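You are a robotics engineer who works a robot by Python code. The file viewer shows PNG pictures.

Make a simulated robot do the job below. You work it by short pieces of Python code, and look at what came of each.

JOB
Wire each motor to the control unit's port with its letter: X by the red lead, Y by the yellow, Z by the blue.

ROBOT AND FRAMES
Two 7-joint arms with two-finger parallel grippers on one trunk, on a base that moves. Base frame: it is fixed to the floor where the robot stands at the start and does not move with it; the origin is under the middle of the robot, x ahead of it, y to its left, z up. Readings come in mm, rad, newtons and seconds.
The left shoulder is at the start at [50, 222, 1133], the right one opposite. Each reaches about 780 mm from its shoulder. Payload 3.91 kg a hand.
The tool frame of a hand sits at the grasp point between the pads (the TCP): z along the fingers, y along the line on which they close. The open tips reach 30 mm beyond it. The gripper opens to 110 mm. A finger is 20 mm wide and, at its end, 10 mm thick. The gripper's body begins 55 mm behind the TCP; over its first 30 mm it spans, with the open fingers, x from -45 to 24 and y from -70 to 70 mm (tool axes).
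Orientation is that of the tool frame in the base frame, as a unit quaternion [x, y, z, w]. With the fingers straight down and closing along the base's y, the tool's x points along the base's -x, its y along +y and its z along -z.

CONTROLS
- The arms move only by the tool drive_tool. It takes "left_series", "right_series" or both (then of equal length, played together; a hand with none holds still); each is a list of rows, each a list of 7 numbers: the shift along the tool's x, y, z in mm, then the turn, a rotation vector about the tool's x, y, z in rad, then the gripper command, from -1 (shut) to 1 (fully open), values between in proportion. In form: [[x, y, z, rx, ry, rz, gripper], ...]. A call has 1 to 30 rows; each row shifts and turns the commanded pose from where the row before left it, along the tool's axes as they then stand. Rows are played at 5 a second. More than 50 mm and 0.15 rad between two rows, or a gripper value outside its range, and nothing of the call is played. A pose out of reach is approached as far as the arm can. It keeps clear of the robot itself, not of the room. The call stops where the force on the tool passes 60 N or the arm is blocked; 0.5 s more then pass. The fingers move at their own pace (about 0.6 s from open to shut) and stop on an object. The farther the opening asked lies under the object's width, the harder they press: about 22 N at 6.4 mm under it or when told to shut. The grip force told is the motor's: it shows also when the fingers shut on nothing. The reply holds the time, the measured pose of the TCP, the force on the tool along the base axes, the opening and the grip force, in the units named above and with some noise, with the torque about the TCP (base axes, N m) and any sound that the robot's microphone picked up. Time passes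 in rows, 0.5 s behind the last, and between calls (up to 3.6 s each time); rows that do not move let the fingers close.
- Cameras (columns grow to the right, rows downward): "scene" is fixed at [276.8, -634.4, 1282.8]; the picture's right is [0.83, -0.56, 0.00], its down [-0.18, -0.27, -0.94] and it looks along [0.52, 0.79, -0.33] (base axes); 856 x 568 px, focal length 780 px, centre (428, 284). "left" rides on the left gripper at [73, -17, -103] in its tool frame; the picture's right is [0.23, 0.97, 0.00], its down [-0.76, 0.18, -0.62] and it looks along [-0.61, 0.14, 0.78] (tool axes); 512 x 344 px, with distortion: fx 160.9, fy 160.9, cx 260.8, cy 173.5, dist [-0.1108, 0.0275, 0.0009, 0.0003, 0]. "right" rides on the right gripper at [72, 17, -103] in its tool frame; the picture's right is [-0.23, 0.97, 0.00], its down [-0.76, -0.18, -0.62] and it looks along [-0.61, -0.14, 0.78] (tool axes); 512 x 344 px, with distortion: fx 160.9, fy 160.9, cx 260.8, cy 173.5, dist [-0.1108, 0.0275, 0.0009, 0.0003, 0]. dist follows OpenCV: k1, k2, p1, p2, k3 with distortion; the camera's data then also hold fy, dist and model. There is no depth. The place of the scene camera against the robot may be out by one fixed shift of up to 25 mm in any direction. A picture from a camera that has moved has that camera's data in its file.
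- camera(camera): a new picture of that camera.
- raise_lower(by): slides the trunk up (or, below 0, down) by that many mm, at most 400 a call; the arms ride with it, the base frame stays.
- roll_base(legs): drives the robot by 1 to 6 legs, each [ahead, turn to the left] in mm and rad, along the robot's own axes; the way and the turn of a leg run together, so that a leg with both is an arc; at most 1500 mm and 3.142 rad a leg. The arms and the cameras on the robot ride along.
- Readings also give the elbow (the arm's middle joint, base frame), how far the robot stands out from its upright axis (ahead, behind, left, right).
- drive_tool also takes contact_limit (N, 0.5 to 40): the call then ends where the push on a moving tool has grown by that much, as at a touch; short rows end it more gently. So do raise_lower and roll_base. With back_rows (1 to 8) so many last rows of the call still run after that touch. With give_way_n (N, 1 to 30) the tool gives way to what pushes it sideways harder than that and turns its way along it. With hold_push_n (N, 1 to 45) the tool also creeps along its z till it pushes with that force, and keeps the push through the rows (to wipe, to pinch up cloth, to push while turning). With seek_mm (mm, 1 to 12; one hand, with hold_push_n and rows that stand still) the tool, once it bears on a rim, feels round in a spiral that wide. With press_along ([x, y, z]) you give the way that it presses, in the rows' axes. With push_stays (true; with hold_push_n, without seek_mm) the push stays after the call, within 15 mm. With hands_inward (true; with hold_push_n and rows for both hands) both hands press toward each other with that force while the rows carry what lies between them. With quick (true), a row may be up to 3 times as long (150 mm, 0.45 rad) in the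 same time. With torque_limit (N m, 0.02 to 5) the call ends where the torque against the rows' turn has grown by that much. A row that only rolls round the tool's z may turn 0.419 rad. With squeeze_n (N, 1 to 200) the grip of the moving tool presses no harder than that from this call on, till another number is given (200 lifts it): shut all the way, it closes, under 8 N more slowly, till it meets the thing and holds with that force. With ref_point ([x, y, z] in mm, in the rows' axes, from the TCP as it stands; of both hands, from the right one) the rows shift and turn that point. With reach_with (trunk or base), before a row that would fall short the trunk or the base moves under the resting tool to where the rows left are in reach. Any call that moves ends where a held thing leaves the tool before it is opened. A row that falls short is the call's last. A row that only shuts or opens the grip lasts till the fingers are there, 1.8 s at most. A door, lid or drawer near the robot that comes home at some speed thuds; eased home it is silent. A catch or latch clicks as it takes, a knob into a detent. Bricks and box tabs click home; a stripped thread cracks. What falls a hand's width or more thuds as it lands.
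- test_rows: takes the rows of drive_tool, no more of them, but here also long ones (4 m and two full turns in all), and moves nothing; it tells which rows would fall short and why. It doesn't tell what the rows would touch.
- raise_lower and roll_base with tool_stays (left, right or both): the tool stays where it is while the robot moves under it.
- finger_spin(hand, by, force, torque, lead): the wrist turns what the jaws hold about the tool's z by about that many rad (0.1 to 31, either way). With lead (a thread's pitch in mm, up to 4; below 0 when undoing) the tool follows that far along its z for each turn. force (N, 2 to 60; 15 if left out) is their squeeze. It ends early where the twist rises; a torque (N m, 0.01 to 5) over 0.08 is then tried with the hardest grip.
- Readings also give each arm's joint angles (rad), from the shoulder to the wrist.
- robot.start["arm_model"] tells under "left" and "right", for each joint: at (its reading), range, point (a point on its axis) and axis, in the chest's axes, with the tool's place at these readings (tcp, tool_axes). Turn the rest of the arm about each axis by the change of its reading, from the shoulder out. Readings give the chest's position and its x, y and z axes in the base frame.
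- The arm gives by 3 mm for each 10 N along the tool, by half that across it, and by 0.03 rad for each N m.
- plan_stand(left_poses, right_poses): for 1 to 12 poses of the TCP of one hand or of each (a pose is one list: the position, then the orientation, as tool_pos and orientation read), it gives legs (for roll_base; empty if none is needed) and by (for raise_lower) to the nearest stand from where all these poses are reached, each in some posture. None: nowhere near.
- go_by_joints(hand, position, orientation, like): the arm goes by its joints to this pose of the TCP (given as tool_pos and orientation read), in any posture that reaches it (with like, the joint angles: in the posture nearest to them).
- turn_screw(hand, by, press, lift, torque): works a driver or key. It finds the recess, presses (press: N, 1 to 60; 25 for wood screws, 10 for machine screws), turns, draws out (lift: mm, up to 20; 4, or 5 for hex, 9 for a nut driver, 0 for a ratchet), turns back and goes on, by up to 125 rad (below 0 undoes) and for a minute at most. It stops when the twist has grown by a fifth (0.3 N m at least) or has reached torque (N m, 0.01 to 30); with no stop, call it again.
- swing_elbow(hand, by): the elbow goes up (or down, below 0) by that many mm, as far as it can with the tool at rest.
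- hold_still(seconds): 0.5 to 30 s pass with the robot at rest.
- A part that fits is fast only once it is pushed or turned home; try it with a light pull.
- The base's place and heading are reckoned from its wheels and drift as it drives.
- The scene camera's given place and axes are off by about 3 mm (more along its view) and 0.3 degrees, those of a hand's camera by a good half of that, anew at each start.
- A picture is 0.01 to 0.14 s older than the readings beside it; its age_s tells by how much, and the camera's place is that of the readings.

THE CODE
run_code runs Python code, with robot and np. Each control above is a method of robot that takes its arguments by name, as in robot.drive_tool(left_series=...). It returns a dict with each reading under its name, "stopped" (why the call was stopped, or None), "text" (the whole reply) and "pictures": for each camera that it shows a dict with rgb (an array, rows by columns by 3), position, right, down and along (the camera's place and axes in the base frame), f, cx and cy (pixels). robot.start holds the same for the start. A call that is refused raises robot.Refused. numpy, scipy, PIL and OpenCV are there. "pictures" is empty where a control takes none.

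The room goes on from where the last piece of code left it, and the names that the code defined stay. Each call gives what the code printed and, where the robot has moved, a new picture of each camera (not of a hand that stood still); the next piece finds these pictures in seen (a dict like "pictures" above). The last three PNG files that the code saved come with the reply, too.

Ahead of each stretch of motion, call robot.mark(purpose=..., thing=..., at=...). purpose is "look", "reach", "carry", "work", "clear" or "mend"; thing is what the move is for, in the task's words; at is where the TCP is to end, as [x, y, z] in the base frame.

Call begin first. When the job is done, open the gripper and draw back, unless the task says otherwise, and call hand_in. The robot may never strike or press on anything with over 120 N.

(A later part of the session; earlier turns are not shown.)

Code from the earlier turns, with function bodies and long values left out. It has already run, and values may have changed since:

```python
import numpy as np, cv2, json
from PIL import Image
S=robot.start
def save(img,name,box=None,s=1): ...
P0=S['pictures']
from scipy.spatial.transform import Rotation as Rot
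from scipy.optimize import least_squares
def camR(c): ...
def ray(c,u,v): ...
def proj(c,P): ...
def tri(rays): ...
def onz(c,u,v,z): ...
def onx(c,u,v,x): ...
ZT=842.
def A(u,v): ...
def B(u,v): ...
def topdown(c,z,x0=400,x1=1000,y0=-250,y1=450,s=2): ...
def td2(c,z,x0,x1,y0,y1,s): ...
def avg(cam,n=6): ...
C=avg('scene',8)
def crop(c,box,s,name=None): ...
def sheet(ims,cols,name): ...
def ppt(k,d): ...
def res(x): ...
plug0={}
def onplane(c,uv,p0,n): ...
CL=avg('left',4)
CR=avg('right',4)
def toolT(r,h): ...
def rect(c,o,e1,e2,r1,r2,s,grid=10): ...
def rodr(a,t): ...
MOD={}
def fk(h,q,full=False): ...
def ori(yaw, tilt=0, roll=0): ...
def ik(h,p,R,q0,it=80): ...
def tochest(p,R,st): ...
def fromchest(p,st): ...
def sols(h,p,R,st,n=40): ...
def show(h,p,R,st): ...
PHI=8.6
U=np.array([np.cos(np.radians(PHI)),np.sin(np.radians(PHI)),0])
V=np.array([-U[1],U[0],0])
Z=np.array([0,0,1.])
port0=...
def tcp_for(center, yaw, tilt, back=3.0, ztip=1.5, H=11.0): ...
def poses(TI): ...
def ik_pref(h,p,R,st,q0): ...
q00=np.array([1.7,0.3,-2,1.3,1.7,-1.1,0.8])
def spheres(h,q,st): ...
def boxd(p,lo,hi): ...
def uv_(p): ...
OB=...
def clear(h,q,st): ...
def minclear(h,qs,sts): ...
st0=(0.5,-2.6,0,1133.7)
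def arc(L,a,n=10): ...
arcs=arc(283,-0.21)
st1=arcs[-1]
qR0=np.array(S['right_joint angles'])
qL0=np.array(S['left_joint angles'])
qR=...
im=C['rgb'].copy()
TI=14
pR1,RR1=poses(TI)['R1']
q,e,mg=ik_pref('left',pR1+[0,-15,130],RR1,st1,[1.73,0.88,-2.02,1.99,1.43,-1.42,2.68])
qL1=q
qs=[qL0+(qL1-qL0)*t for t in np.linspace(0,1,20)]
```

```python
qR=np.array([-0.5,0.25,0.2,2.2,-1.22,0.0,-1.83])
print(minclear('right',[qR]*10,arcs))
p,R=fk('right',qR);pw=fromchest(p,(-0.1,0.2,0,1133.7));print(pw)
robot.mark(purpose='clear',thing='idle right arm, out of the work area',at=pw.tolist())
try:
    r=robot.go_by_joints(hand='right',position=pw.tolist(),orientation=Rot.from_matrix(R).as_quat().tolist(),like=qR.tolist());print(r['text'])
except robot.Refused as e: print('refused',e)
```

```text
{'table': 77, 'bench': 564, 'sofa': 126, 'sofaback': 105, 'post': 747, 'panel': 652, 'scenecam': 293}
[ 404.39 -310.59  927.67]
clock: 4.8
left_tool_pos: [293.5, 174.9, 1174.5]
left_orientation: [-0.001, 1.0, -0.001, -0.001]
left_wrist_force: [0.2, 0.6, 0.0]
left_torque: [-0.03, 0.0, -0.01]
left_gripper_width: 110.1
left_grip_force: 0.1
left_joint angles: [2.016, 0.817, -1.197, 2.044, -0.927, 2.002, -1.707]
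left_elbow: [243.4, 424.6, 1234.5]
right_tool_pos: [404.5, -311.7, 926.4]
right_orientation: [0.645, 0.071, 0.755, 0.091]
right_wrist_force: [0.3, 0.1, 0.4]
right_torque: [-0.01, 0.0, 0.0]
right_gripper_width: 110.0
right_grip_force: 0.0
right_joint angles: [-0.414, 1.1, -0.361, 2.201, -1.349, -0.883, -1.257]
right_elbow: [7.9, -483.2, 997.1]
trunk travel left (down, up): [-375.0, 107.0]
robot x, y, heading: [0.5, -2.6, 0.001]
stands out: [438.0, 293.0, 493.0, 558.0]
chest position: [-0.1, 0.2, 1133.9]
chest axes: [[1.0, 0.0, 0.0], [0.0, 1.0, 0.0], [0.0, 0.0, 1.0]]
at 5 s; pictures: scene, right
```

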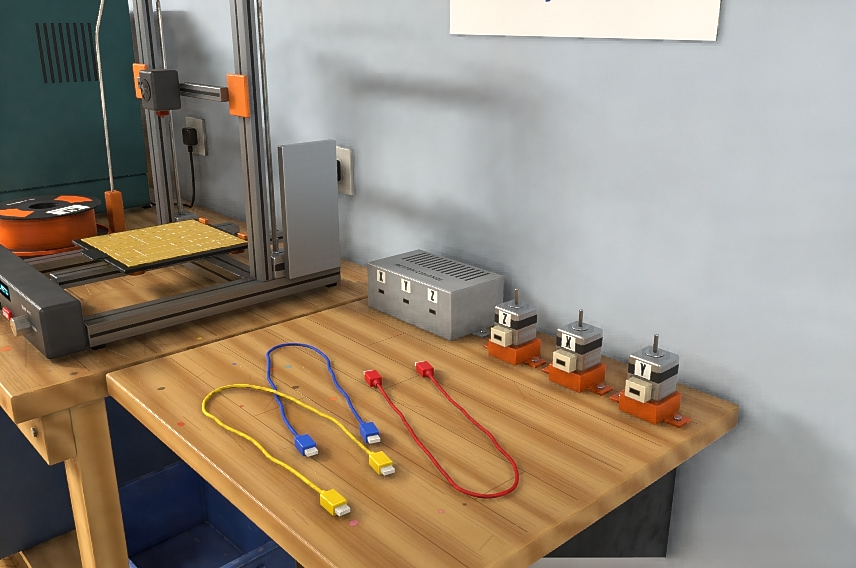

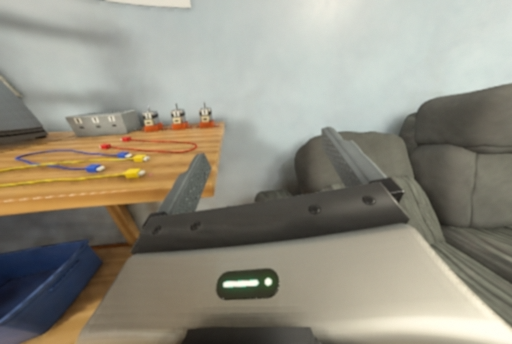

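```python
qR=np.array(r['right_joint angles'])
print(minclear('right',[qR]*10,arcs))
C1=avg('scene',6); CR1=avg('right',4)
im=C1['rgb'].copy()
for p,rr in spheres('right',qR,st1):
    d=(p-C['position'])@C['along']
    if d>50: u,v=proj(C,p)[0];cv2.circle(im,(int(u),int(v)),int(rr*780/d),(255,0,255),1)
Image.fromarray(im).save('a.png')
for n,uv in dict(post_front_bot=(250,279),post_right_bot=(272,280),frame_bot=(200,319),panel_bot=(88,351),panel_bot2=(50,360)).items():
    print(n,onz(C,*uv,ZT+(38 if 'post' in n else 0)), uv_(onz(C,*uv,ZT+(38 if 'post' in n else 0))))
for k in ('bX','R1','bY'):
    p,R=poses(14)[k]
    for dz in (0,60):
        ss=[q for q in sols('left',p+[0,0,dz]-(40*U if k[0]=='b' and dz else 0),R,st1,30)]
        w=min(ss,key=lambda q:clear('left',q,st1)['post']);print(k,dz,clear('left',w,st1),fromchest(fk('left',w,True)[2][3],st1).round())
```

```text
{'table': 76, 'bench': 564, 'sofa': 150, 'sofaback': 104, 'post': 747, 'panel': 652, 'scenecam': 205}
post_front_bot [696.41 506.38 880.  ] [764.3  396.55]
post_right_bot [723.71 482.2  880.  ] [787.68 368.56]
frame_bot [601.67 476.76 842.  ] [666.19 381.43]
panel_bot [434.53 445.45 842.  ] [496.25 375.47]
panel_bot2 [385.8  442.54 842.  ] [447.64 379.87]
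bX 0 {'table': 27, 'bench': 27, 'sofa': 562, 'sofaback': 586, 'post': 36, 'panel': 58, 'scenecam': 720} [ 512.  440. 1118.]
bX 60 {'table': 87, 'bench': 87, 'sofa': 584, 'sofaback': 586, 'post': 42, 'panel': 63, 'scenecam': 720} [ 479.  455. 1129.]
R1 0 {'table': -1, 'bench': 166, 'sofa': 383, 'sofaback': 351, 'post': 74, 'panel': 94, 'scenecam': 720} [ 601.  359. 1065.]
R1 60 {'table': 60, 'bench': 227, 'sofa': 424, 'sofaback': 351, 'post': 69, 'panel': 173, 'scenecam': 720} [ 610.  359. 1157.]
bY 0 {'table': 27, 'bench': 56, 'sofa': 507, 'sofaback': 528, 'post': 55, 'panel': 115, 'scenecam': 720} [ 541.  423. 1131.]
bY 60 {'table': 87, 'bench': 102, 'sofa': 531, 'sofaback': 528, 'post': 64, 'panel': 121, 'scenecam': 720} [ 513.  440. 1127.]
at 5 s; pictures: a.png
```

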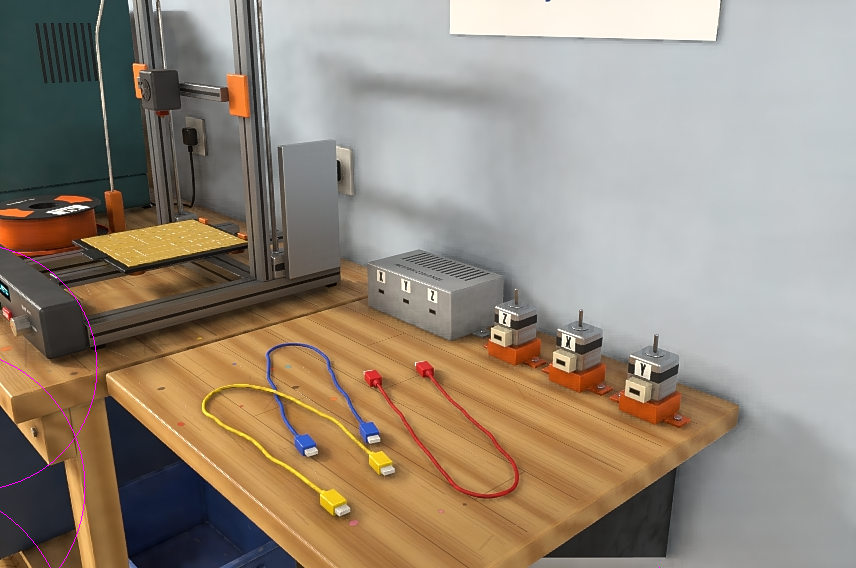

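```python
p,R=fk('left',qL1);pw=fromchest(p,(-0.1,0.2,0,1133.7));print(pw)
robot.mark(purpose='reach',thing='red lead, near plug',at=(pR1+[0,-15,130]).tolist())
try:
    r=robot.go_by_joints(hand='left',position=pw.tolist(),orientation=Rot.from_matrix(R).as_quat().tolist(),like=qL1.tolist());print(r['text'])
    qn=np.array(r['left_joint angles']);cl=minclear('left',[qn]*10,arcs);print(cl)
    CL2=avg('left',3);rL2=r
    if qn[5]<0 and min(cl.values())>50 and not r['stopped']:
        r=robot.roll_base(legs=[[283,-0.21]]);print(r['text'])
except robot.Refused as e: print('refused',e)
```

```text
[ 389.15  237.7  1005.03]
clock: 10.2
left_tool_pos: [389.7, 237.7, 1004.9]
left_orientation: [0.709, -0.695, -0.087, -0.084]
left_wrist_force: [0.2, 0.6, -0.6]
left_torque: [0.0, 0.01, -0.02]
left_gripper_width: 110.1
left_grip_force: 0.0
left_joint angles: [2.065, 0.857, -1.965, 2.018, 1.744, -1.646, 2.672]
left_elbow: [239.1, 437.1, 1225.6]
right_tool_pos: [404.8, -311.6, 926.7]
right_orientation: [0.645, 0.071, 0.755, 0.091]
right_wrist_force: [-0.3, 0.5, -0.2]
right_torque: [0.0, 0.01, -0.04]
right_gripper_width: 110.0
right_grip_force: 0.0
right_joint angles: [-0.415, 1.103, -0.36, 2.204, -1.344, -0.881, -1.26]
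right_elbow: [9.5, -483.4, 996.7]
trunk travel left (down, up): [-375.0, 107.0]
robot x, y, heading: [0.5, -2.6, 0.001]
stands out: [459.0, 293.0, 502.0, 559.0]
chest position: [0.4, 0.3, 1132.0]
chest axes: [[1.0, 0.0, 0.0], [0.0, 1.0, 0.0], [0.0, 0.0, 1.0]]
{'table': 131, 'bench': 158, 'sofa': 463, 'sofaback': 340, 'post': 85, 'panel': 176, 'scenecam': 709}
clock: 12.4
left_tool_pos: [711.1, 120.8, 1005.0]
left_orientation: [-0.631, 0.766, 0.076, 0.094]
left_wrist_force: [0.9, -1.3, 0.5]
left_torque: [0.01, 0.0, -0.03]
left_gripper_width: 110.1
left_grip_force: 0.1
left_joint angles: [2.063, 0.857, -1.963, 2.018, 1.744, -1.648, 2.67]
left_elbow: [605.6, 343.2, 1225.9]
right_tool_pos: [609.5, -419.8, 927.3]
right_orientation: [0.649, 0.002, 0.741, 0.17]
right_wrist_force: [-0.5, 0.0, 0.2]
right_torque: [-0.02, 0.0, 0.0]
right_gripper_width: 110.0
right_grip_force: 0.1
right_joint angles: [-0.417, 1.105, -0.358, 2.204, -1.344, -0.883, -1.258]
right_elbow: [187.7, -505.8, 998.0]
trunk travel left (down, up): [-374.0, 108.0]
robot x, y, heading: [277.9, -27.7, -0.215]
stands out: [460.0, 293.0, 502.0, 559.0]
chest position: [280.0, -30.8, 1132.3]
chest axes: [[0.9776, -0.2103, -0.0003], [0.2103, 0.9776, 0.0], [0.0003, 0.0, 1.0]]
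at 12 s; pictures: scene, right, left
```

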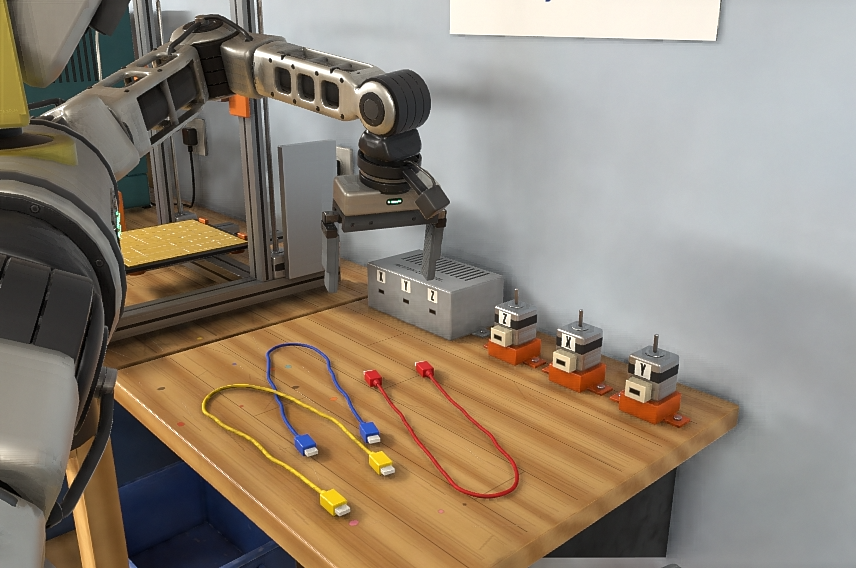

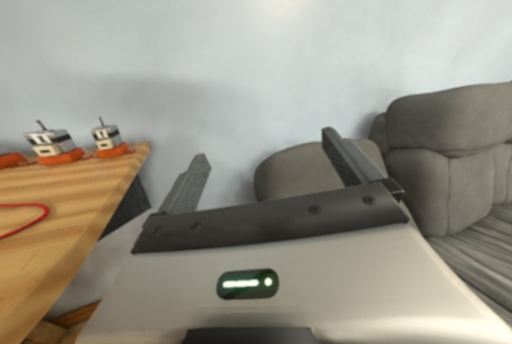

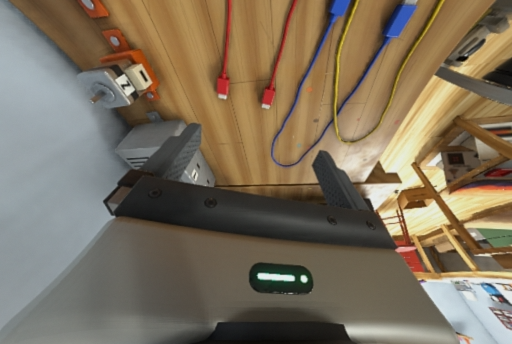

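```python
def state():
    return robot.test_rows(left_series=[[0,0,0,0,0,0,1]])
print(state())
C2=avg('scene',6);CL3=avg('left',6);rL3=r
DIM=np.array([23.5,15.6,10.8,8.6,12,3.8])
def plug_edges(c,Rm,d=DIM):
    L,W,H,n,w,h=d;E=[]
    for (x0,x1,ww,hh) in ((-L/2,L/2,W/2,H/2),(L/2,L/2+n,w/2,h/2)):
        P=np.array([[x,y,z] for x in (x0,x1) for y in (-ww,ww) for z in (-hh,hh)])
        for i in range(8):
            for j in range(i+1,8):
                if bin(i^j).count('1')==1: E.append((np.array(c)+Rm@P[i],np.array(c)+Rm@P[j]))
    return E
def over(c,ctr,half,s,edges=(),pts=(),col=(0,255,0)):
    u,v=proj(c,ctr)[0];x0,y0=int(u-half),int(v-half)
    im=np.array(crop(c,(x0,y0,x0+2*half,y0+2*half),s))
    f=lambda P:tuple(int(round(t*16)) for t in ((proj(c,P)[0]-[x0,y0])*s-0.5))
    for a,b in edges: cv2.line(im,f(a),f(b),col,1,cv2.LINE_AA,4)
    for P in pts: cv2.circle(im,f(P),3*16,(255,0,255),1,cv2.LINE_AA,4)
    return Image.fromarray(im)
Rz=lambda a:Rot.from_euler('z',a,degrees=True).as_matrix()
ims=[]
for k in ('R1','R2'):
    x,y,ya=plug0[k];ims.append(over(CL3,[x,y,ZT+5],25,14,plug_edges([x,y,ZT+5.4],Rz(np.degrees(ya)))))
sheet(ims,2,'a.png')
a=rect(CL3,[0,0,ZT],[0,-1,0],[-1,0,0],(-330,30),(-900,-480),2,50);b=rect(C2,[0,0,ZT],[0,-1,0],[-1,0,0],(-330,30),(-900,-480),2,50)
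sheet([a,b],2,'b.png')
p,R=toolT(r,'left');print(R.inv().apply(CL3['position']-p), R.inv().as_matrix()@camR(CL3).T)
```

```text
{'stopped': None, 'text': 'every row is in reach', 'every row is in reach': '', 'pictures': {}}
[  73.88  -17.91 -103.21] [[ 0.23 -0.76 -0.61]
 [ 0.97  0.18  0.14]
 [-0.   -0.62  0.78]]
at 12 s; pictures: scene, a.png, b.png
```

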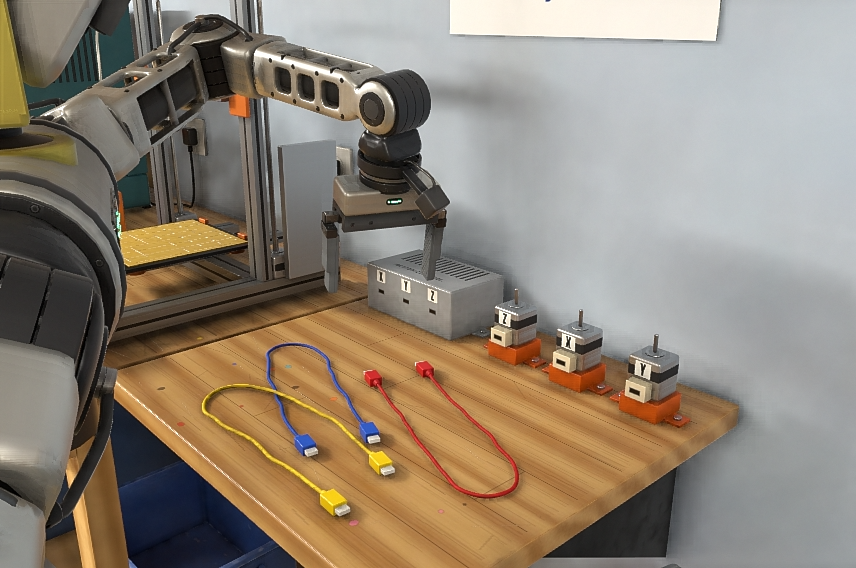

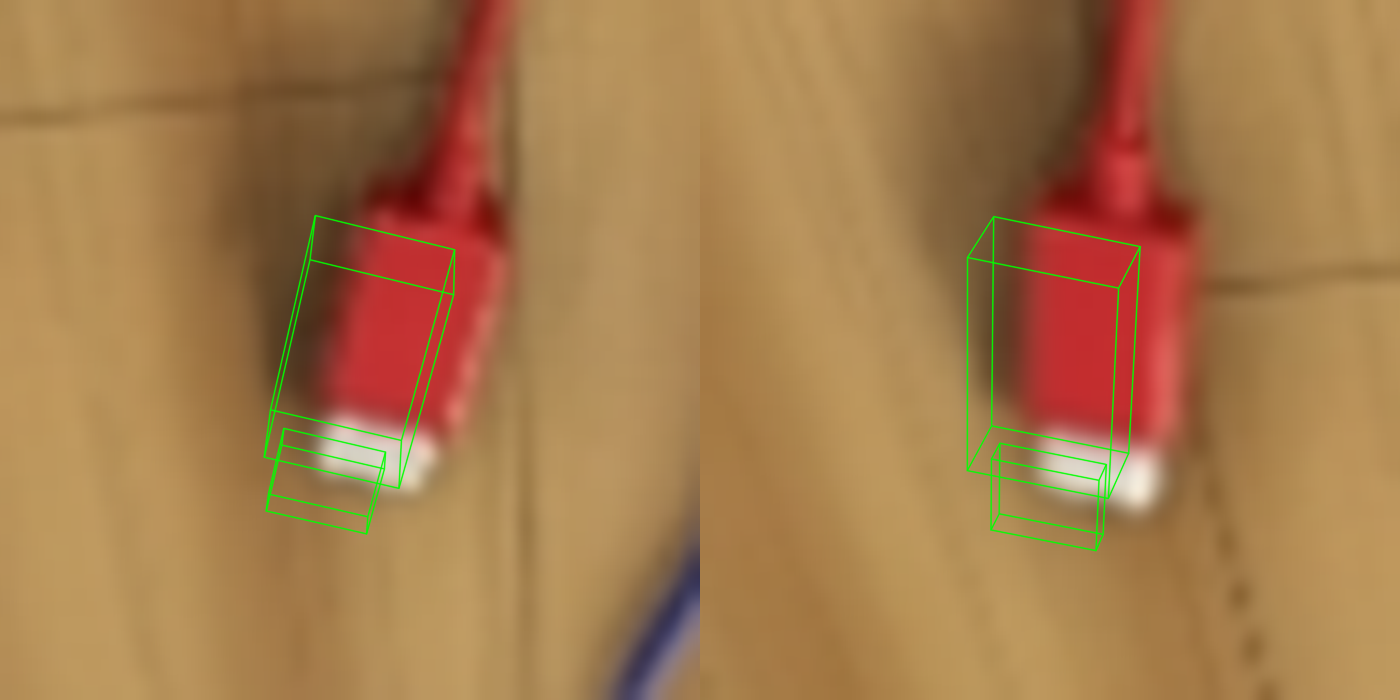

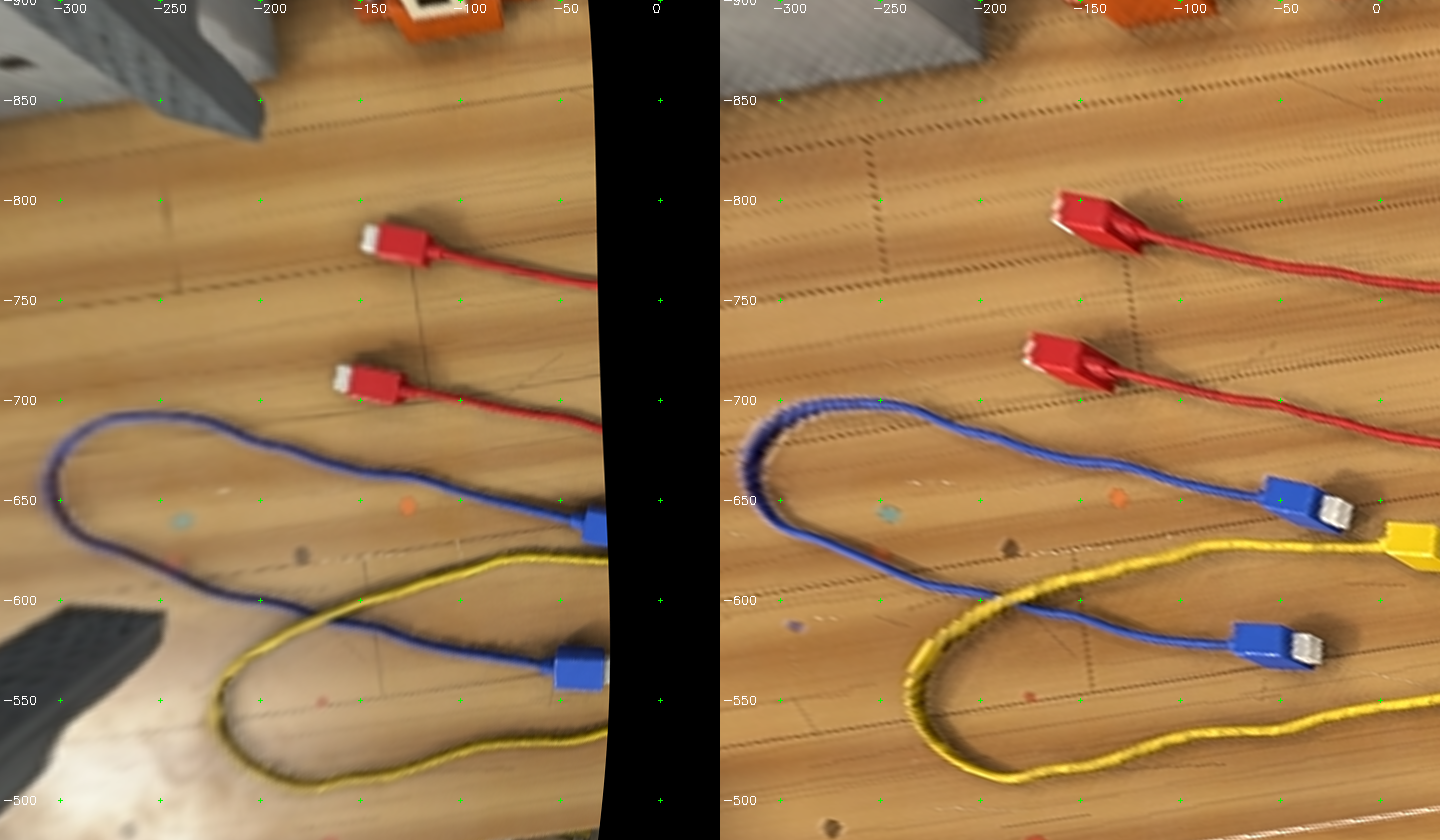

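```python
for rr,c in ((S,P0['left']),(S,CL),(rL2,CL2),(rL3,CL3),(rL3,seen['left'] if 'left' in seen else CL3)):
    p,R=toolT(rr,'left');print(R.inv().apply(c['position']-p), Rot.from_matrix(R.inv().as_matrix()@camR(c).T).as_euler('xyz',degrees=True), c['position']-p)
for i in range(5):
    c=robot.camera(camera='left')['pictures']['left'];print(c['position'],c['along'].tolist())
print(rL3['left_orientation'],rL3['left_tool_pos'])
for rr in (rL2,rL3):
    q=np.array(rr['left_joint angles']);p,R=fk('left',q);Rc=np.array(rr['chest axes']).T
    pw=Rc@p+rr['chest position'];p2,R2=toolT(rr,'left')
    print(pw-p2,np.degrees((Rot.from_matrix(Rc@R)*R2.inv()).as_rotvec()))
```

```text
[  70.54  -17.37 -104.02] [-38.76  -0.13  76.81] [-70.3 -17.3 104.2]
[  70.54  -17.37 -104.02] [-38.76  -0.13  76.81] [-70.3 -17.3 104.2]
[  72.96  -17.02 -103.88] [-38.53  -0.02  76.83] [ 19.1 -95.4  83.3]
[  73.88  -17.91 -103.21] [-38.56   0.13  76.87] [ -1.1 -98.1  82.5]
[  73.88  -17.91 -103.21] [-38.56   0.13  76.87] [ -1.1 -98.1  82.5]
[ 710.    22.7 1087.5] [0.0095, 0.7894, -0.6138]
[ 710.    22.7 1087.5] [0.0095, 0.7894, -0.6138]
[ 710.    22.7 1087.5] [0.0095, 0.7894, -0.6138]
[ 710.    22.7 1087.5] [0.0095, 0.7894, -0.6138]
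[ 710.    22.7 1087.5] [0.0095, 0.7894, -0.6138]
[-0.631, 0.766, 0.076, 0.094] [711.1, 120.8, 1005.0]
[-0.3   0.61 -0.11] [ 0.02 -0.12  0.  ]
[-1.03 -0.71 -0.13] [ 0.1   0.22 -0.06]
at 12 s; pictures: none, as the robot has not moved
```

```python
spots=dict(teal=(644,245),orange=(651,131),dark=(626,185),sred=(551,175),red=(478,169),dark2=(486,273),blue=(587,292),pink=(555,-97),pink2=(630,-128),dark3=(655,-131))
def spot_px(c,guess,z=ZT,rad=9,show=None):
    s=4;im=np.array(rect(c,[guess[0],guess[1],z],[1,0,0],[0,1,0],(-16,16),(-16,16),s,0)).astype(np.float32)
    lab=cv2.cvtColor(im/255,cv2.COLOR_RGB2Lab);bg=np.median(lab.reshape(-1,3),0)
    d=np.linalg.norm((lab-bg)*[0.6,1.5,1],axis=2);d=cv2.GaussianBlur(d,(0,0),3)
    yy,xx=np.mgrid[:d.shape[0],:d.shape[1]];X=xx/s-16;Y=yy/s-16
    dm=d*(X**2+Y**2<rad**2);i=np.unravel_index(dm.argmax(),d.shape)
    w=np.clip(d-0.5*d[i],0,None)*((X-X[i])**2+(Y-Y[i])**2<8**2)
    x,y=(w*X).sum()/w.sum(),(w*Y).sum()/w.sum()
    if show is not None:
        im=im.astype(np.uint8).copy();cv2.drawMarker(im,(int((x+16)*s),int((y+16)*s)),(0,255,0),cv2.MARKER_CROSS,6,1);show.append(Image.fromarray(im))
    P=[guess[0]+x,guess[1]+y,z];return proj(c,P)[0],P
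ims=[];SP={}
for nm,c,off in (('scene',C1,(0,0)),('L0',CL,(-6,-4)),('R0',CR,(-4,-3)),('L3',CL3,(-4,-5))):
    for k,g in spots.items():
        SP[nm,k]=spot_px(c,(g[0]+off[0],g[1]+off[1]),show=ims)
sheet(ims,len(spots),'a.png')
for k in spots: print(k,[np.round(SP[n,k][1][:2],1).tolist() for n in ('scene','L0','R0','L3')])
p,R=toolT(rL3,'left')
tips=[p+R.apply([x,y,30]) for x in (-10,10) for y in (-65,-55,55,65)]
sheet([over(C2,p+R.apply([0,y,25]),25,14,pts=tips) for y in (60,-60)],2,'b.png')
sheet([over(CL3,p+R.apply([0,y,25]),25,14,pts=tips) for y in (-55,55)],2,'c.png')
```

```text
code18:10: RuntimeWarning: invalid value encountered in scalar divide
  x,y=(w*X).sum()/w.sum(),(w*Y).sum()/w.sum()
Traceback (most recent call last):
  File "code18", line 17, in <module>
    SP[nm,k]=spot_px(c,(g[0]+off[0],g[1]+off[1]),show=ims)
             ~~~~~~~^^^^^^^^^^^^^^^^^^^^^^^^^^^^^^^^^^^^^^
  File "code18", line 12, in spot_px
    im=im.astype(np.uint8).copy();cv2.drawMarker(im,(int((x+16)*s),int((y+16)*s)),(0,255,0),cv2.MARKER_CROSS,6,1);show.append(Image.fromarray(im))
                                                     ~~~^^^^^^^^^^
ValueError: cannot convert float NaN to integer
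at 12 s; pictures: none, as the robot has not moved
```

```python
ims=[];SP={}
for nm,c,off in (('scene',C1,(0,0)),('L0',CL,(-6,-4)),('R0',CR,(-4,-3)),('L3',CL3,(-4,-5))):
    for k,g in spots.items():
        try: SP[nm,k]=spot_px(c,(g[0]+off[0],g[1]+off[1]),show=ims)
        except ValueError: ims.append(Image.new('RGB',(128,128)));SP[nm,k]=(None,[0,0,0])
sheet(ims,len(spots),'a.png')
for k in spots: print(k,[np.round(SP[n,k][1][:2],1).tolist() for n in ('scene','L0','R0','L3')])
p,R=toolT(rL3,'left')
tips=[p+R.apply([x,y,30]) for x in (-10,10) for y in (-65,-55,55,65)]
sheet([over(C2,p+R.apply([0,y,25]),25,14,pts=tips) for y in (60,-60)],2,'b.png')
sheet([over(CL3,p+R.apply([0,y,25]),25,14,pts=tips) for y in (-55,55)],2,'c.png')
for c,ys in ((C2,(60,-60)),(CL3,(-55,55))):
    for y in ys: print((proj(c,p+R.apply([0,y,25]))[0]-25).astype(int))
```

```text
teal [[643.1, 245.6], [636.5, 241.5], [638.9, 243.3], [639.6, 239.0]]
orange [[651.0, 130.9], [656.8, 124.9], [649.9, 117.4], [646.9, 126.2]]
dark [[625.7, 184.9], [617.9, 181.7], [622.3, 183.1], [622.2, 179.3]]
sred [[551.5, 175.0], [544.0, 171.4], [547.6, 173.0], [549.0, 169.2]]
red [[478.7, 172.3], [471.6, 168.6], [475.0, 169.8], [477.6, 165.7]]
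dark2 [[485.9, 273.9], [479.3, 269.1], [482.6, 270.8], [485.5, 266.2]]
blue [[587.2, 292.5], [570.5, 286.2], [582.9, 289.5], [596.2, 289.2]]
pink [[554.7, -96.2], [540.9, -111.4], [548.5, -95.3], [0, 0]]
pink2 [[631.0, -126.2], [633.5, -125.4], [625.4, -126.1], [0, 0]]
dark3 [[655.9, -129.7], [656.1, -127.4], [661.5, -126.4], [0, 0]]
[302 263]
[398 250]
[175 114]
[290 137]
at 12 s; pictures: a.png, b.png, c.png
```

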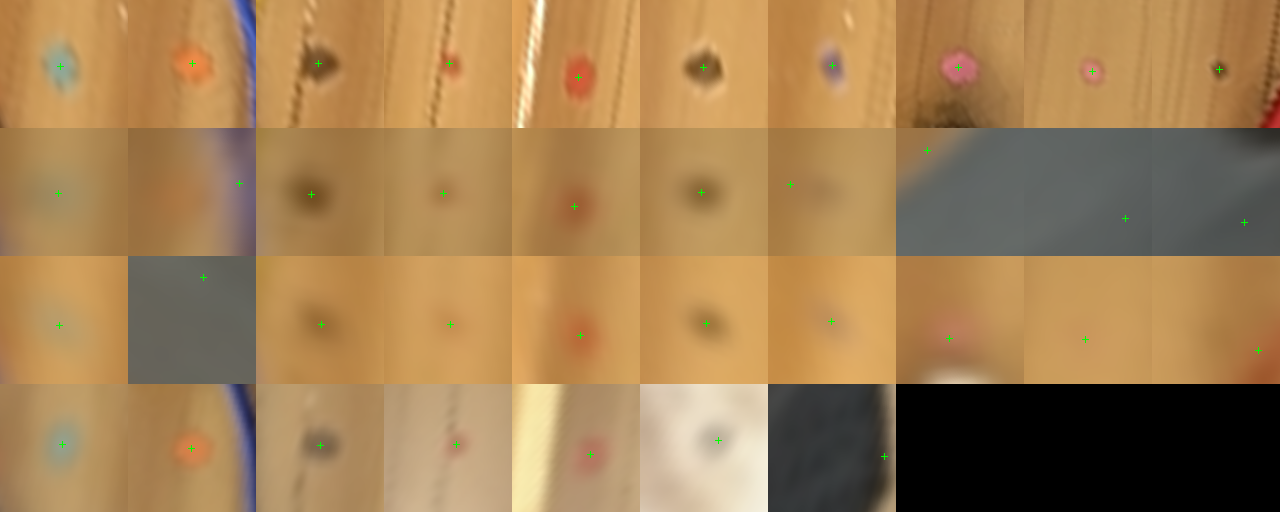

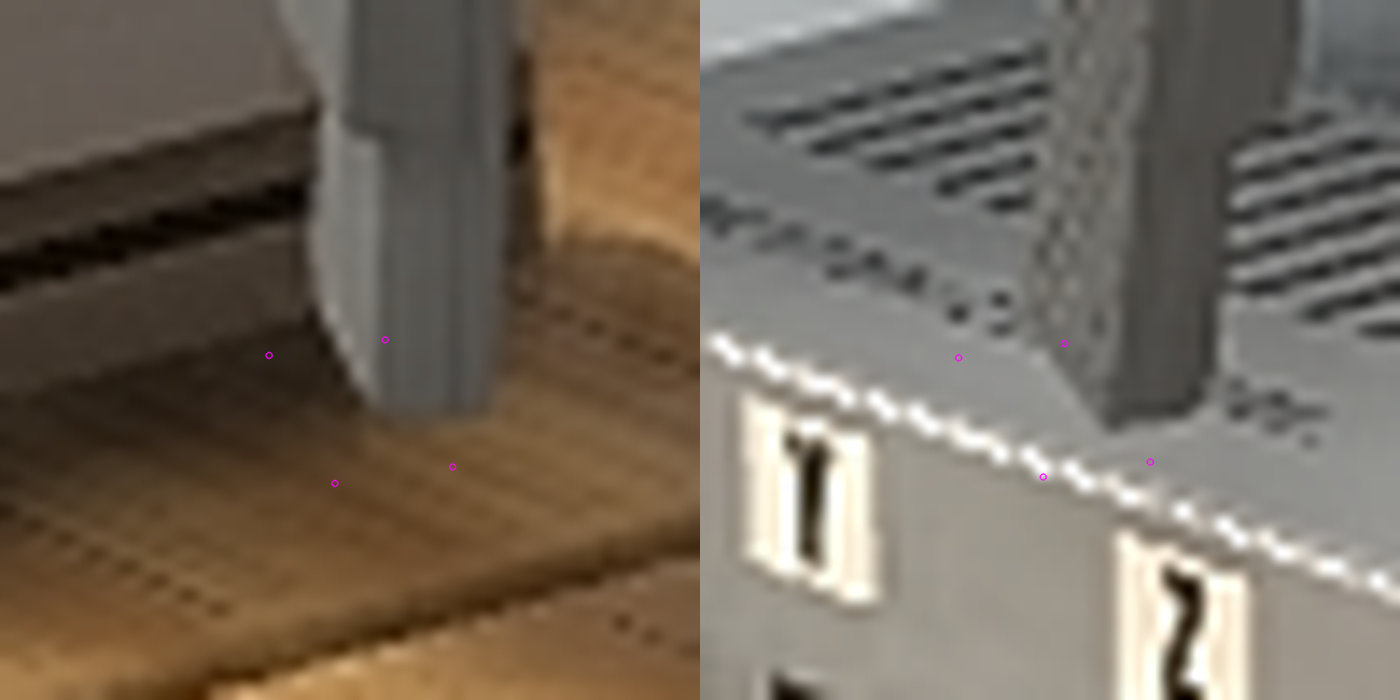

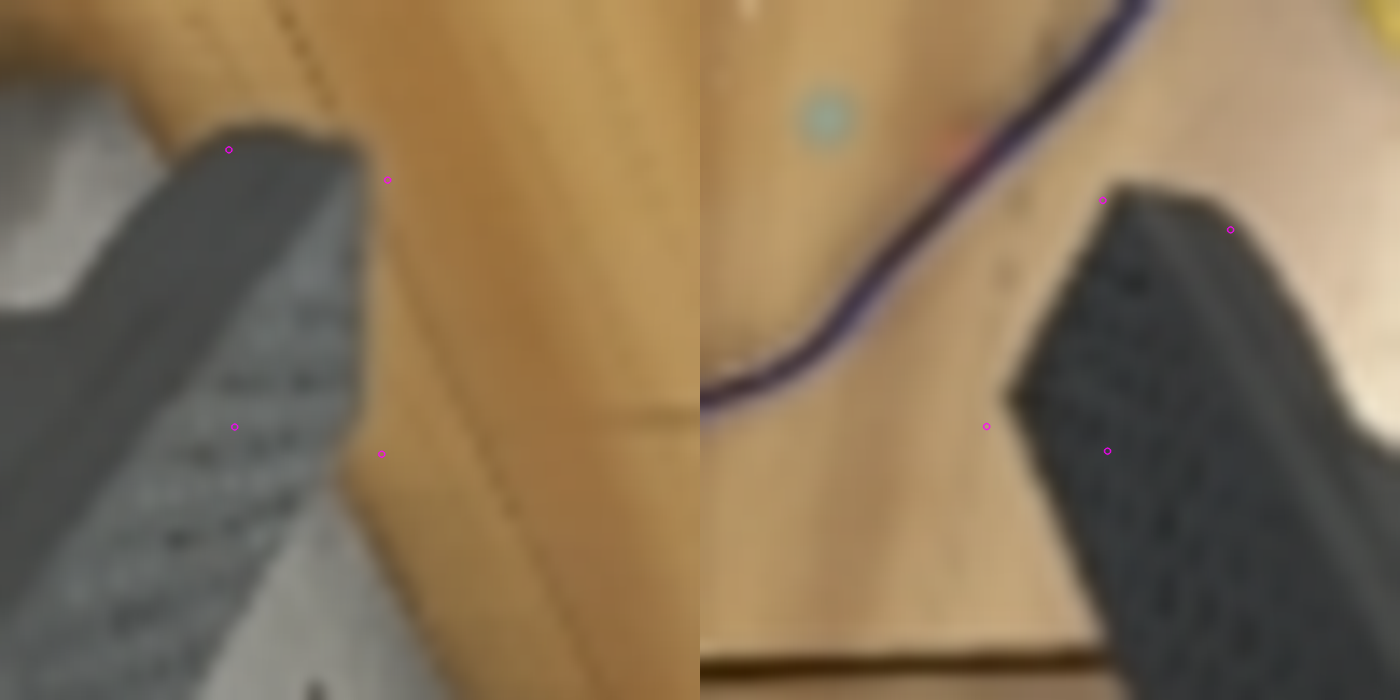

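```python
from scipy.spatial.transform import Slerp
from scipy.interpolate import CubicSpline, PchipInterpolator
LOG=[]
def G(w): return float(np.clip(w/55-1,-1,1))
def cur(): return toolT(r,'left')
def mkrows(P,Rs,gs,p0,R0):
    rows=[]
    for p,R,g in zip(P,Rs,gs):
        rows.append([*map(float,R0.inv().apply(p-p0)),*map(float,(R0.inv()*R).as_rotvec()),float(g)]);p0,R0=p,R
    return rows
def plan(wps,g0,g1=None,step=32,ang=0.11,gspan=(0,0.7),start=None,nmin=2,ease=True):
    # wps: list of (pos,Rot); smooth path through them, eased at both ends
    p0,R0=start or cur();g1=g0 if g1 is None else g1
    Ps=np.array([p0]+[np.array(w[0],float) for w in wps]);Rs=Rot.from_quat([R0.as_quat()]+[w[1].as_quat() for w in wps])
    seg=np.maximum(np.maximum(np.linalg.norm(np.diff(Ps,axis=0),axis=1)/step,(Rs[:-1].inv()*Rs[1:]).magnitude()/ang),1e-3)
    t=np.r_[0,np.cumsum(seg)];sp=PchipInterpolator(t,Ps);sl=Slerp(t,Rs)
    n=max(nmin,int(np.ceil(t[-1]*(1.15 if ease else 1))))
    while True:
        w=np.ones(n)
        if ease and n>=4: w[0]=0.55;w[-1]=0.4;w[-2]=0.8
        s=np.minimum(np.cumsum(w)/w.sum(),1)
        gs=g0+(g1-g0)*np.clip((s-gspan[0])/(gspan[1]-gspan[0]),0,1)
        rows=mkrows(sp(s*t[-1]),sl(s*t[-1]),gs,p0,R0);a=np.array(rows)
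        if np.linalg.norm(a[:,:3],axis=1).max()<49 and np.linalg.norm(a[:,3:6],axis=1).max()<0.148: return rows
        n+=1
def yawtilt(R):
    M=R.as_matrix();y=M[:,1];yaw=np.degrees(np.arctan2(-y[0],y[1]));roll=np.degrees(np.arcsin(y[2]))
    a=np.array([np.cos(np.radians(yaw)),np.sin(np.radians(yaw)),0]);tilt=np.degrees(np.arctan2(M[:,2]@a,-M[2,2]))
    return np.array([yaw,tilt,roll])
def rep(r):
    p,R=toolT(r,'left')
    print('t',r['clock'],'stop',r['stopped'],'| p',p,'ytr',yawtilt(R),'F',r['left_wrist_force'],'T',r['left_torque'],'w',r['left_gripper_width'],'gf',r['left_grip_force'])
    print('   q',r['left_joint angles'],'elbow',r['left_elbow'],'chest',r['chest position'],{k:v for k,v in r.items() if k not in S and k!='pictures'})
def drive(rows,test=True,**kw):
    global r
    if test:
        t=robot.test_rows(left_series=rows)['text']
        if 'every row is in reach' not in t: print('NOT RUN:',t);return None
    r=robot.drive_tool(left_series=rows,**kw);rep(r);return r
def snap(tag,n=5):
    d=dict(tag=tag,r=r,L=avg('left',n),S=avg('scene',n));LOG.append(d);return d
LOG.append(dict(tag='hover',r=rL3,L=CL3,S=C2))
TI=14
pg,Rg=tcp_for([709.3,141,ZT+5.4],79.2,TI,back=2,ztip=1.2)
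tgt=pg+[0,0,24]
robot.mark(purpose='reach',thing='red lead, near plug',at=pg.tolist())
rows=plan([(tgt,Rg)],1,G(36));print(len(rows),tgt)
drive(rows)
d=snap('preR1')
p,R=cur();tips=[p+R.apply([x,y*r['left_gripper_width']/2,30]) for x in (-10,10) for y in (-1,1)]
E=plug_edges([709.3,141,ZT+5.4],Rz(79.2))
sheet([over(d['L'],p+R.apply([0,0,40]),45,8,E,tips),over(d['S'],p+R.apply([0,0,40]),45,8,E,tips)],2,'a.png')
```

```text
4 [707.57 131.91 898.63]
t 13.6 stop None | p [707.5 130.2 898.8] ytr [79.   14.09  0.3 ] F [0.8, 0.1, -0.7] T [0.0, 0.01, 0.0] w 36.4 gf 0.0
   q [1.848, 0.867, -2.087, 2.044, 1.499, -1.449, 2.74] elbow [616.3, 343.3, 1183.8] chest [279.7, -31.8, 1133.9] {"left joints allow a turn about the tool's z of": [5.76, -0.175]}
at 14 s; pictures: scene, left, a.png
```

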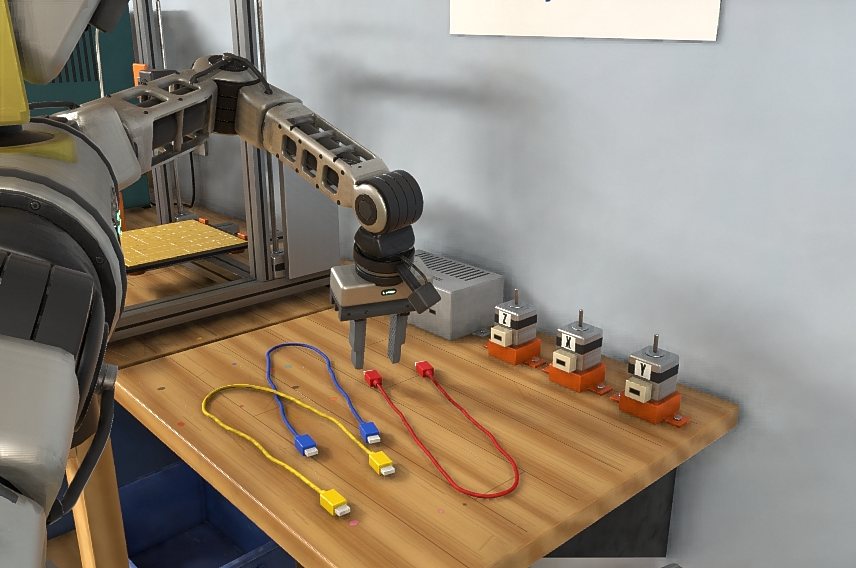

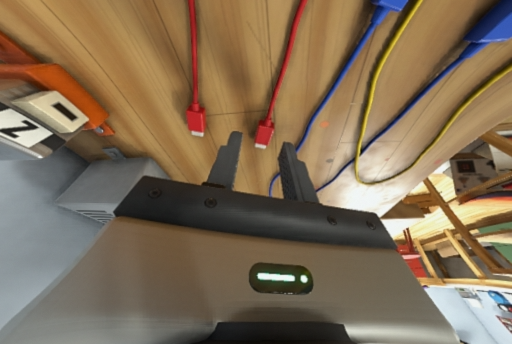

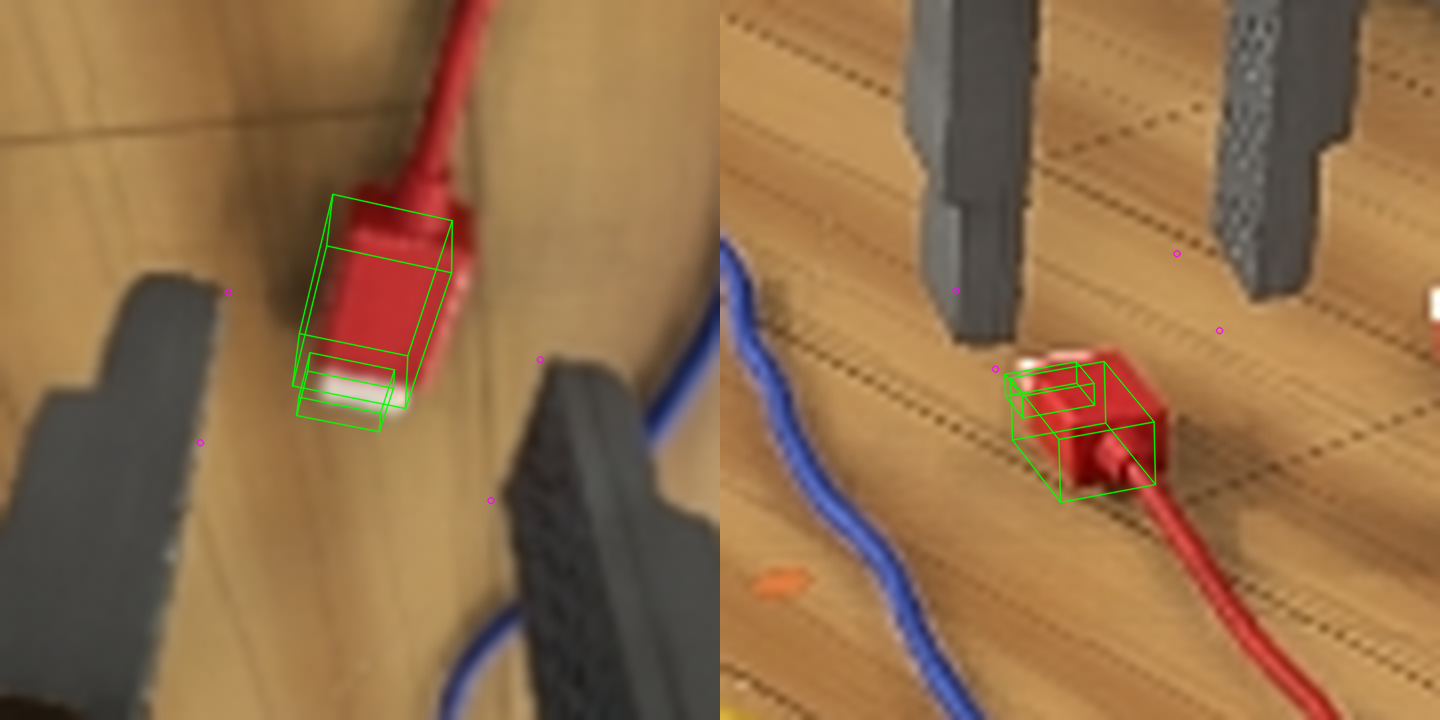

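```python
from scipy.ndimage import map_coordinates, gaussian_filter
p,R=cur();c=d['L'];print(R.inv().apply(c['position']-p), Rot.from_matrix(R.inv().as_matrix()@camR(c).T).as_euler('xyz',degrees=True))
def plug_boxes(c,Rm,d=None):
    L,W,H,n,w,h=DIM if d is None else d;c=np.array(c,float)
    return [(c,Rm,np.array([L,W,H])/2),(c+Rm[:,0]*(L+n)/2,Rm,np.array([n,w,h])/2)]
def boot_box(c,Rm): return (np.array(c)-Rm[:,0]*(DIM[0]/2+10),Rm,np.array([10,4,4.]))
def finger_boxes(p,R,w,grow=0):
    M=R.as_matrix()
    return [(p+M@[0,s*(w/2+1.2+4.5),-10],M,np.array([10,4.5,40.])+grow) for s in (-1,1)]
def occl(o,P,box):
    c,Rm,h=box;a=(o-c)@Rm;b=(P-c)@Rm;dd=b-a;dd[np.abs(dd)<1e-9]=1e-9
    t1=(-h-a)/dd;t2=(h-a)/dd;tn=np.minimum(t1,t2).max(1);tf=np.maximum(t1,t2).min(1)
    return (tn<tf)&(tn<1-0.3/np.linalg.norm(dd,axis=1))&(tf>0)
def box_samples(o,boxes,occ,sp=1.5,sil_only=False):
    out=[]
    for bi,(c,Rm,h) in enumerate(boxes):
        a=(o-c)@Rm
        for ax in range(3):
            j,k=[(1,2),(0,2),(0,1)][ax]
            for sj in (-1,1):
                for sk in (-1,1):
                    vj=sj*a[j]>h[j];vk=sk*a[k]>h[k]
                    if not(vj or vk) or (sil_only and vj and vk): continue
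                    n=max(1,int((2*h[ax]-3)/sp))
                    l=np.zeros((n,3));l[:,ax]=np.linspace(-1,1,n)*(1-1.5/h[ax]) if n>1 else 0;l[:,j]=sj;l[:,k]=sk
                    P=c+(l*h)@Rm.T;ok=np.ones(n,bool)
                    for oi,b in enumerate(list(boxes)+list(occ)):
                        if oi!=bi: ok&=~occl(o,P,b)
                    out+=[(bi,ax,x) for x in l[ok]]
    return out
def samp_pts(boxes,sm):
    return np.array([boxes[b][0]+boxes[b][1]@(l*boxes[b][2]) for b,ax,l in sm]),np.array([boxes[b][1][:,ax] for b,ax,l in sm])
def edge_search(c,P,T,rng_=2.0,thr=6):
    uv=proj(c,P);t=proj(c,P+0.5*T)-uv;t/=np.linalg.norm(t,axis=1)[:,None];n=np.c_[-t[:,1],t[:,0]]
    s=np.arange(-rng_-0.5,rng_+0.51,0.125);Q=uv[:,None]+s[None,:,None]*n[:,None]-0.5
    I=np.stack([map_coordinates(c['rgb'][...,k].astype(float),[Q[...,1],Q[...,0]],order=3) for k in range(3)],-1)
    g=np.linalg.norm(I[:,8:]-I[:,:-8],axis=2);s=s[4:-4]
    pk=np.zeros_like(g,bool);pk[:,1:-1]=(g[:,1:-1]>=g[:,2:])&(g[:,1:-1]>g[:,:-2])
    sc_=g*pk*np.exp(-0.5*(s/(rng_*0.8))**2);i=sc_.argmax(1);gm=(g*pk)[np.arange(len(g)),i]
    return uv+s[i][:,None]*n,n,np.where(gm>thr,np.minimum(1,gm/40),0)
def fit_boxes(cams,model,x0,occf=lambda x,i:[],prior=None,rngs=(3,2,1.5,1.2),sil=False):
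    x=np.array(x0,float)
    for rg in rngs:
        data=[]
        for i,c in enumerate(cams):
            bx=model(x,i);sm=box_samples(np.array(c['position']),bx,occf(x,i),sil_only=sil)
            if not sm: continue
            P,T=samp_pts(bx,sm);data.append((i,c,sm)+edge_search(c,P,T,rg))
        def rs(x):
            o=[w*((proj(c,samp_pts(model(x,i),sm)[0])-q)*n).sum(1) for i,c,sm,q,n,w in data]
            if prior is not None: o.append((x-np.array(x0))/np.array(prior)*0.5)
            return np.concatenate(o)
        f=least_squares(rs,x,loss='soft_l1',f_scale=0.3);x=f.x
    return x,float(np.std(f.fun))
def fit_table_plug(c,g,zt,occ=()):
    m=lambda x,i:plug_boxes([x[0],x[1],zt+DIM[2]/2],Rz(x[2]))
    return fit_boxes([c],m,g,lambda x,i:[boot_box([x[0],x[1],zt+DIM[2]/2],Rz(x[2]))]+list(occ),sil=True)
ims=[]
for c,off in ((CL3,(-5.5,-4.5)),(d['L'],(-6.5,-4.5)),(C2,(0,0))):
    for k in ('R1','R2'):
        g=plug0[k].copy();g[:2]+=off;g[2]=np.degrees(g[2])
        x,e=fit_table_plug(c,g,ZT);print(k,x,e)
        ims.append(over(c,[x[0],x[1],ZT+5],20,12,plug_edges([x[0],x[1],ZT+DIM[2]/2],Rz(x[2]))))
sheet([ims[i] for i in (0,2,4,1,3,5)],3,'a.png')
```

```text
[  72.54  -16.92 -103.46] [-38.47  -0.06  76.79]
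R1 [707.37 138.37  80.27] 0.38993682395340407
R2 [775.67 124.93  77.85] 0.29821011966328853
R1 [706.27 137.56  79.71] 0.22628805187566506
R2 [773.83 124.62  77.14] 0.30611157616267104
R1 [713.07 142.38  75.81] 0.3474891723072461
R2 [781.87 128.66  78.96] 0.37017709491154094
at 14 s; pictures: a.png
```

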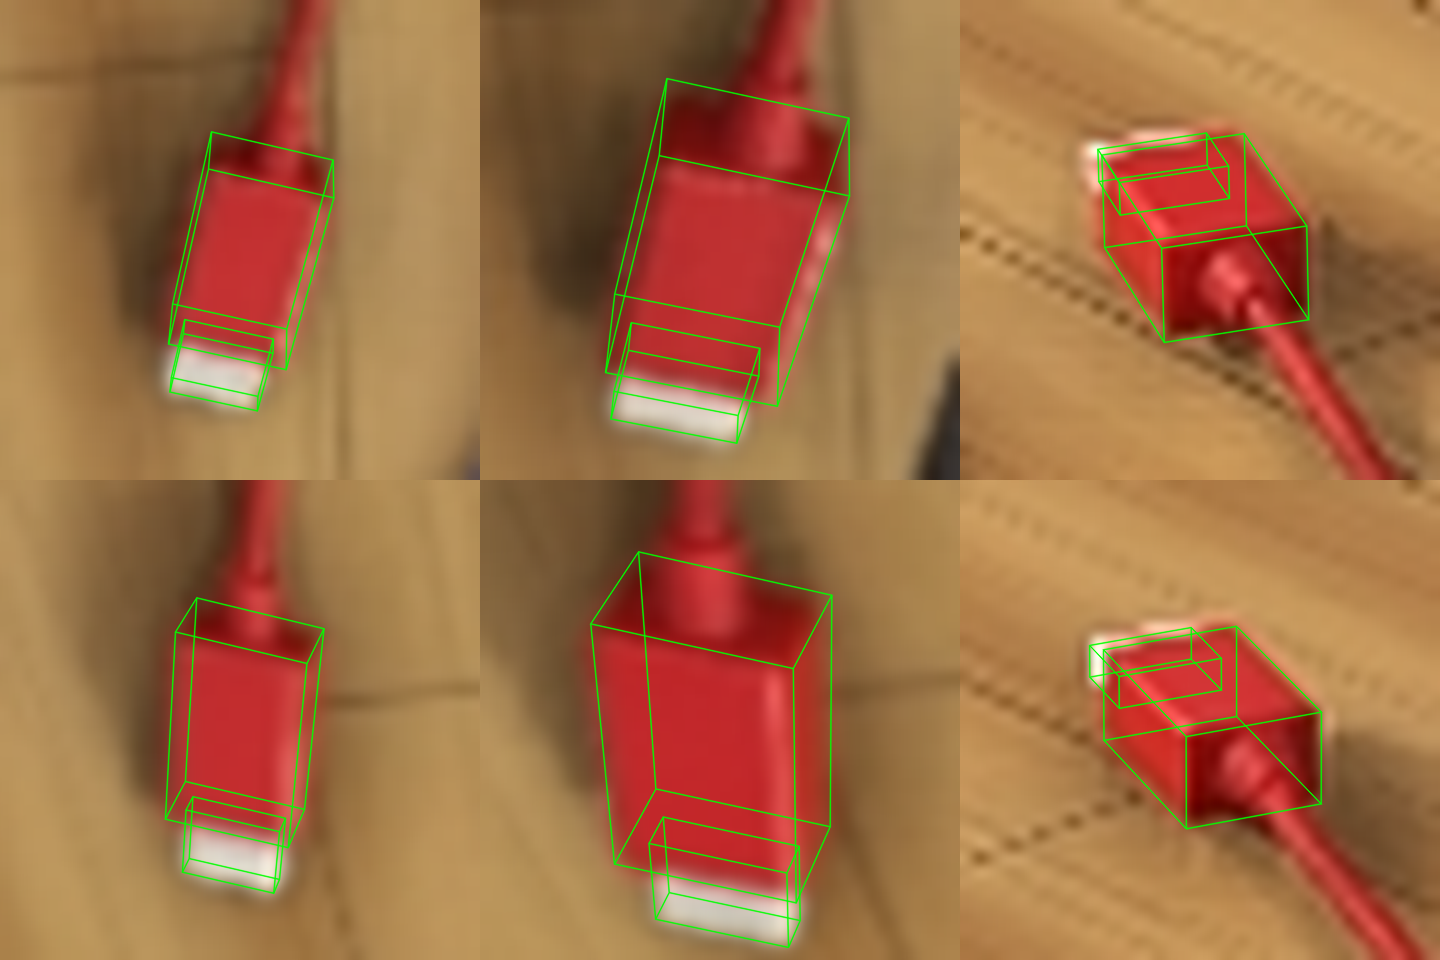

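```python
ims=[]
for k in ('teal','orange','dark','sred'):
    g=SP['L3',k][1];SP['L4',k]=spot_px(d['L'],(g[0]-1,g[1]),show=ims,rad=6)
    print(k,SP['L4',k][1],tri([ray(CL3,*SP['L3',k][0]),ray(d['L'],*SP['L4',k][0])]))
sheet(ims,4,'a.png')
for k in ('R1','R2'):
    g=[706.5,137.8,ZT+5.4,79.7] if k=='R1' else [774,124.7,ZT+5.4,77.5]
    m=lambda x,i:plug_boxes(x[:3],Rz(x[3]))
    print(k,fit_boxes([CL3,d['L']],m,g,lambda x,i:[boot_box(x[:3],Rz(x[3]))],sil=True))
# scene: fingertip minus plug
p,R=cur()
m=lambda x,i:[(b[0]+x,b[1],b[2]) for b in finger_boxes(p,R,36.4)]
sheet([over(d['S'],p+R.apply([0,y,25]),20,16,pts=[p+R.apply([x,s*yy,30]) for x in (-10,10) for yy in (19.4,28.4) for s in (-1,1)]) for y in (24,-24)],2,'b.png')
for y in (24,-24): print((proj(d['S'],p+R.apply([0,y,25]))[0]-20).astype(int))
```

```text
teal [np.float64(644.812217276698), np.float64(242.6305241926916), 842.0] (array([643.73, 235.8 , 846.27]), [3.0, 3.0])
orange [np.float64(645.8761332585108), np.float64(126.00965504783471), 842.0] (array([646.87, 125.32, 843.45]), [0.5, 0.5])
dark [np.float64(621.2709468050142), np.float64(178.799841092993), 842.0] (array([621.84, 178.83, 842.24]), [0.5, 0.5])
sred [np.float64(548.3502786070345), np.float64(168.3623616200423), 842.0] (array([548.77, 168.71, 842.11]), [0.5, 0.5])
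R1 (array([707.27, 140.6 , 843.66,  80.3 ]), 0.40616796583588466)
R2 (array([776.95, 128.13, 842.34,  78.53]), 0.34716199500621375)
[333 344]
[370 338]
at 14 s; pictures: a.png, b.png
```

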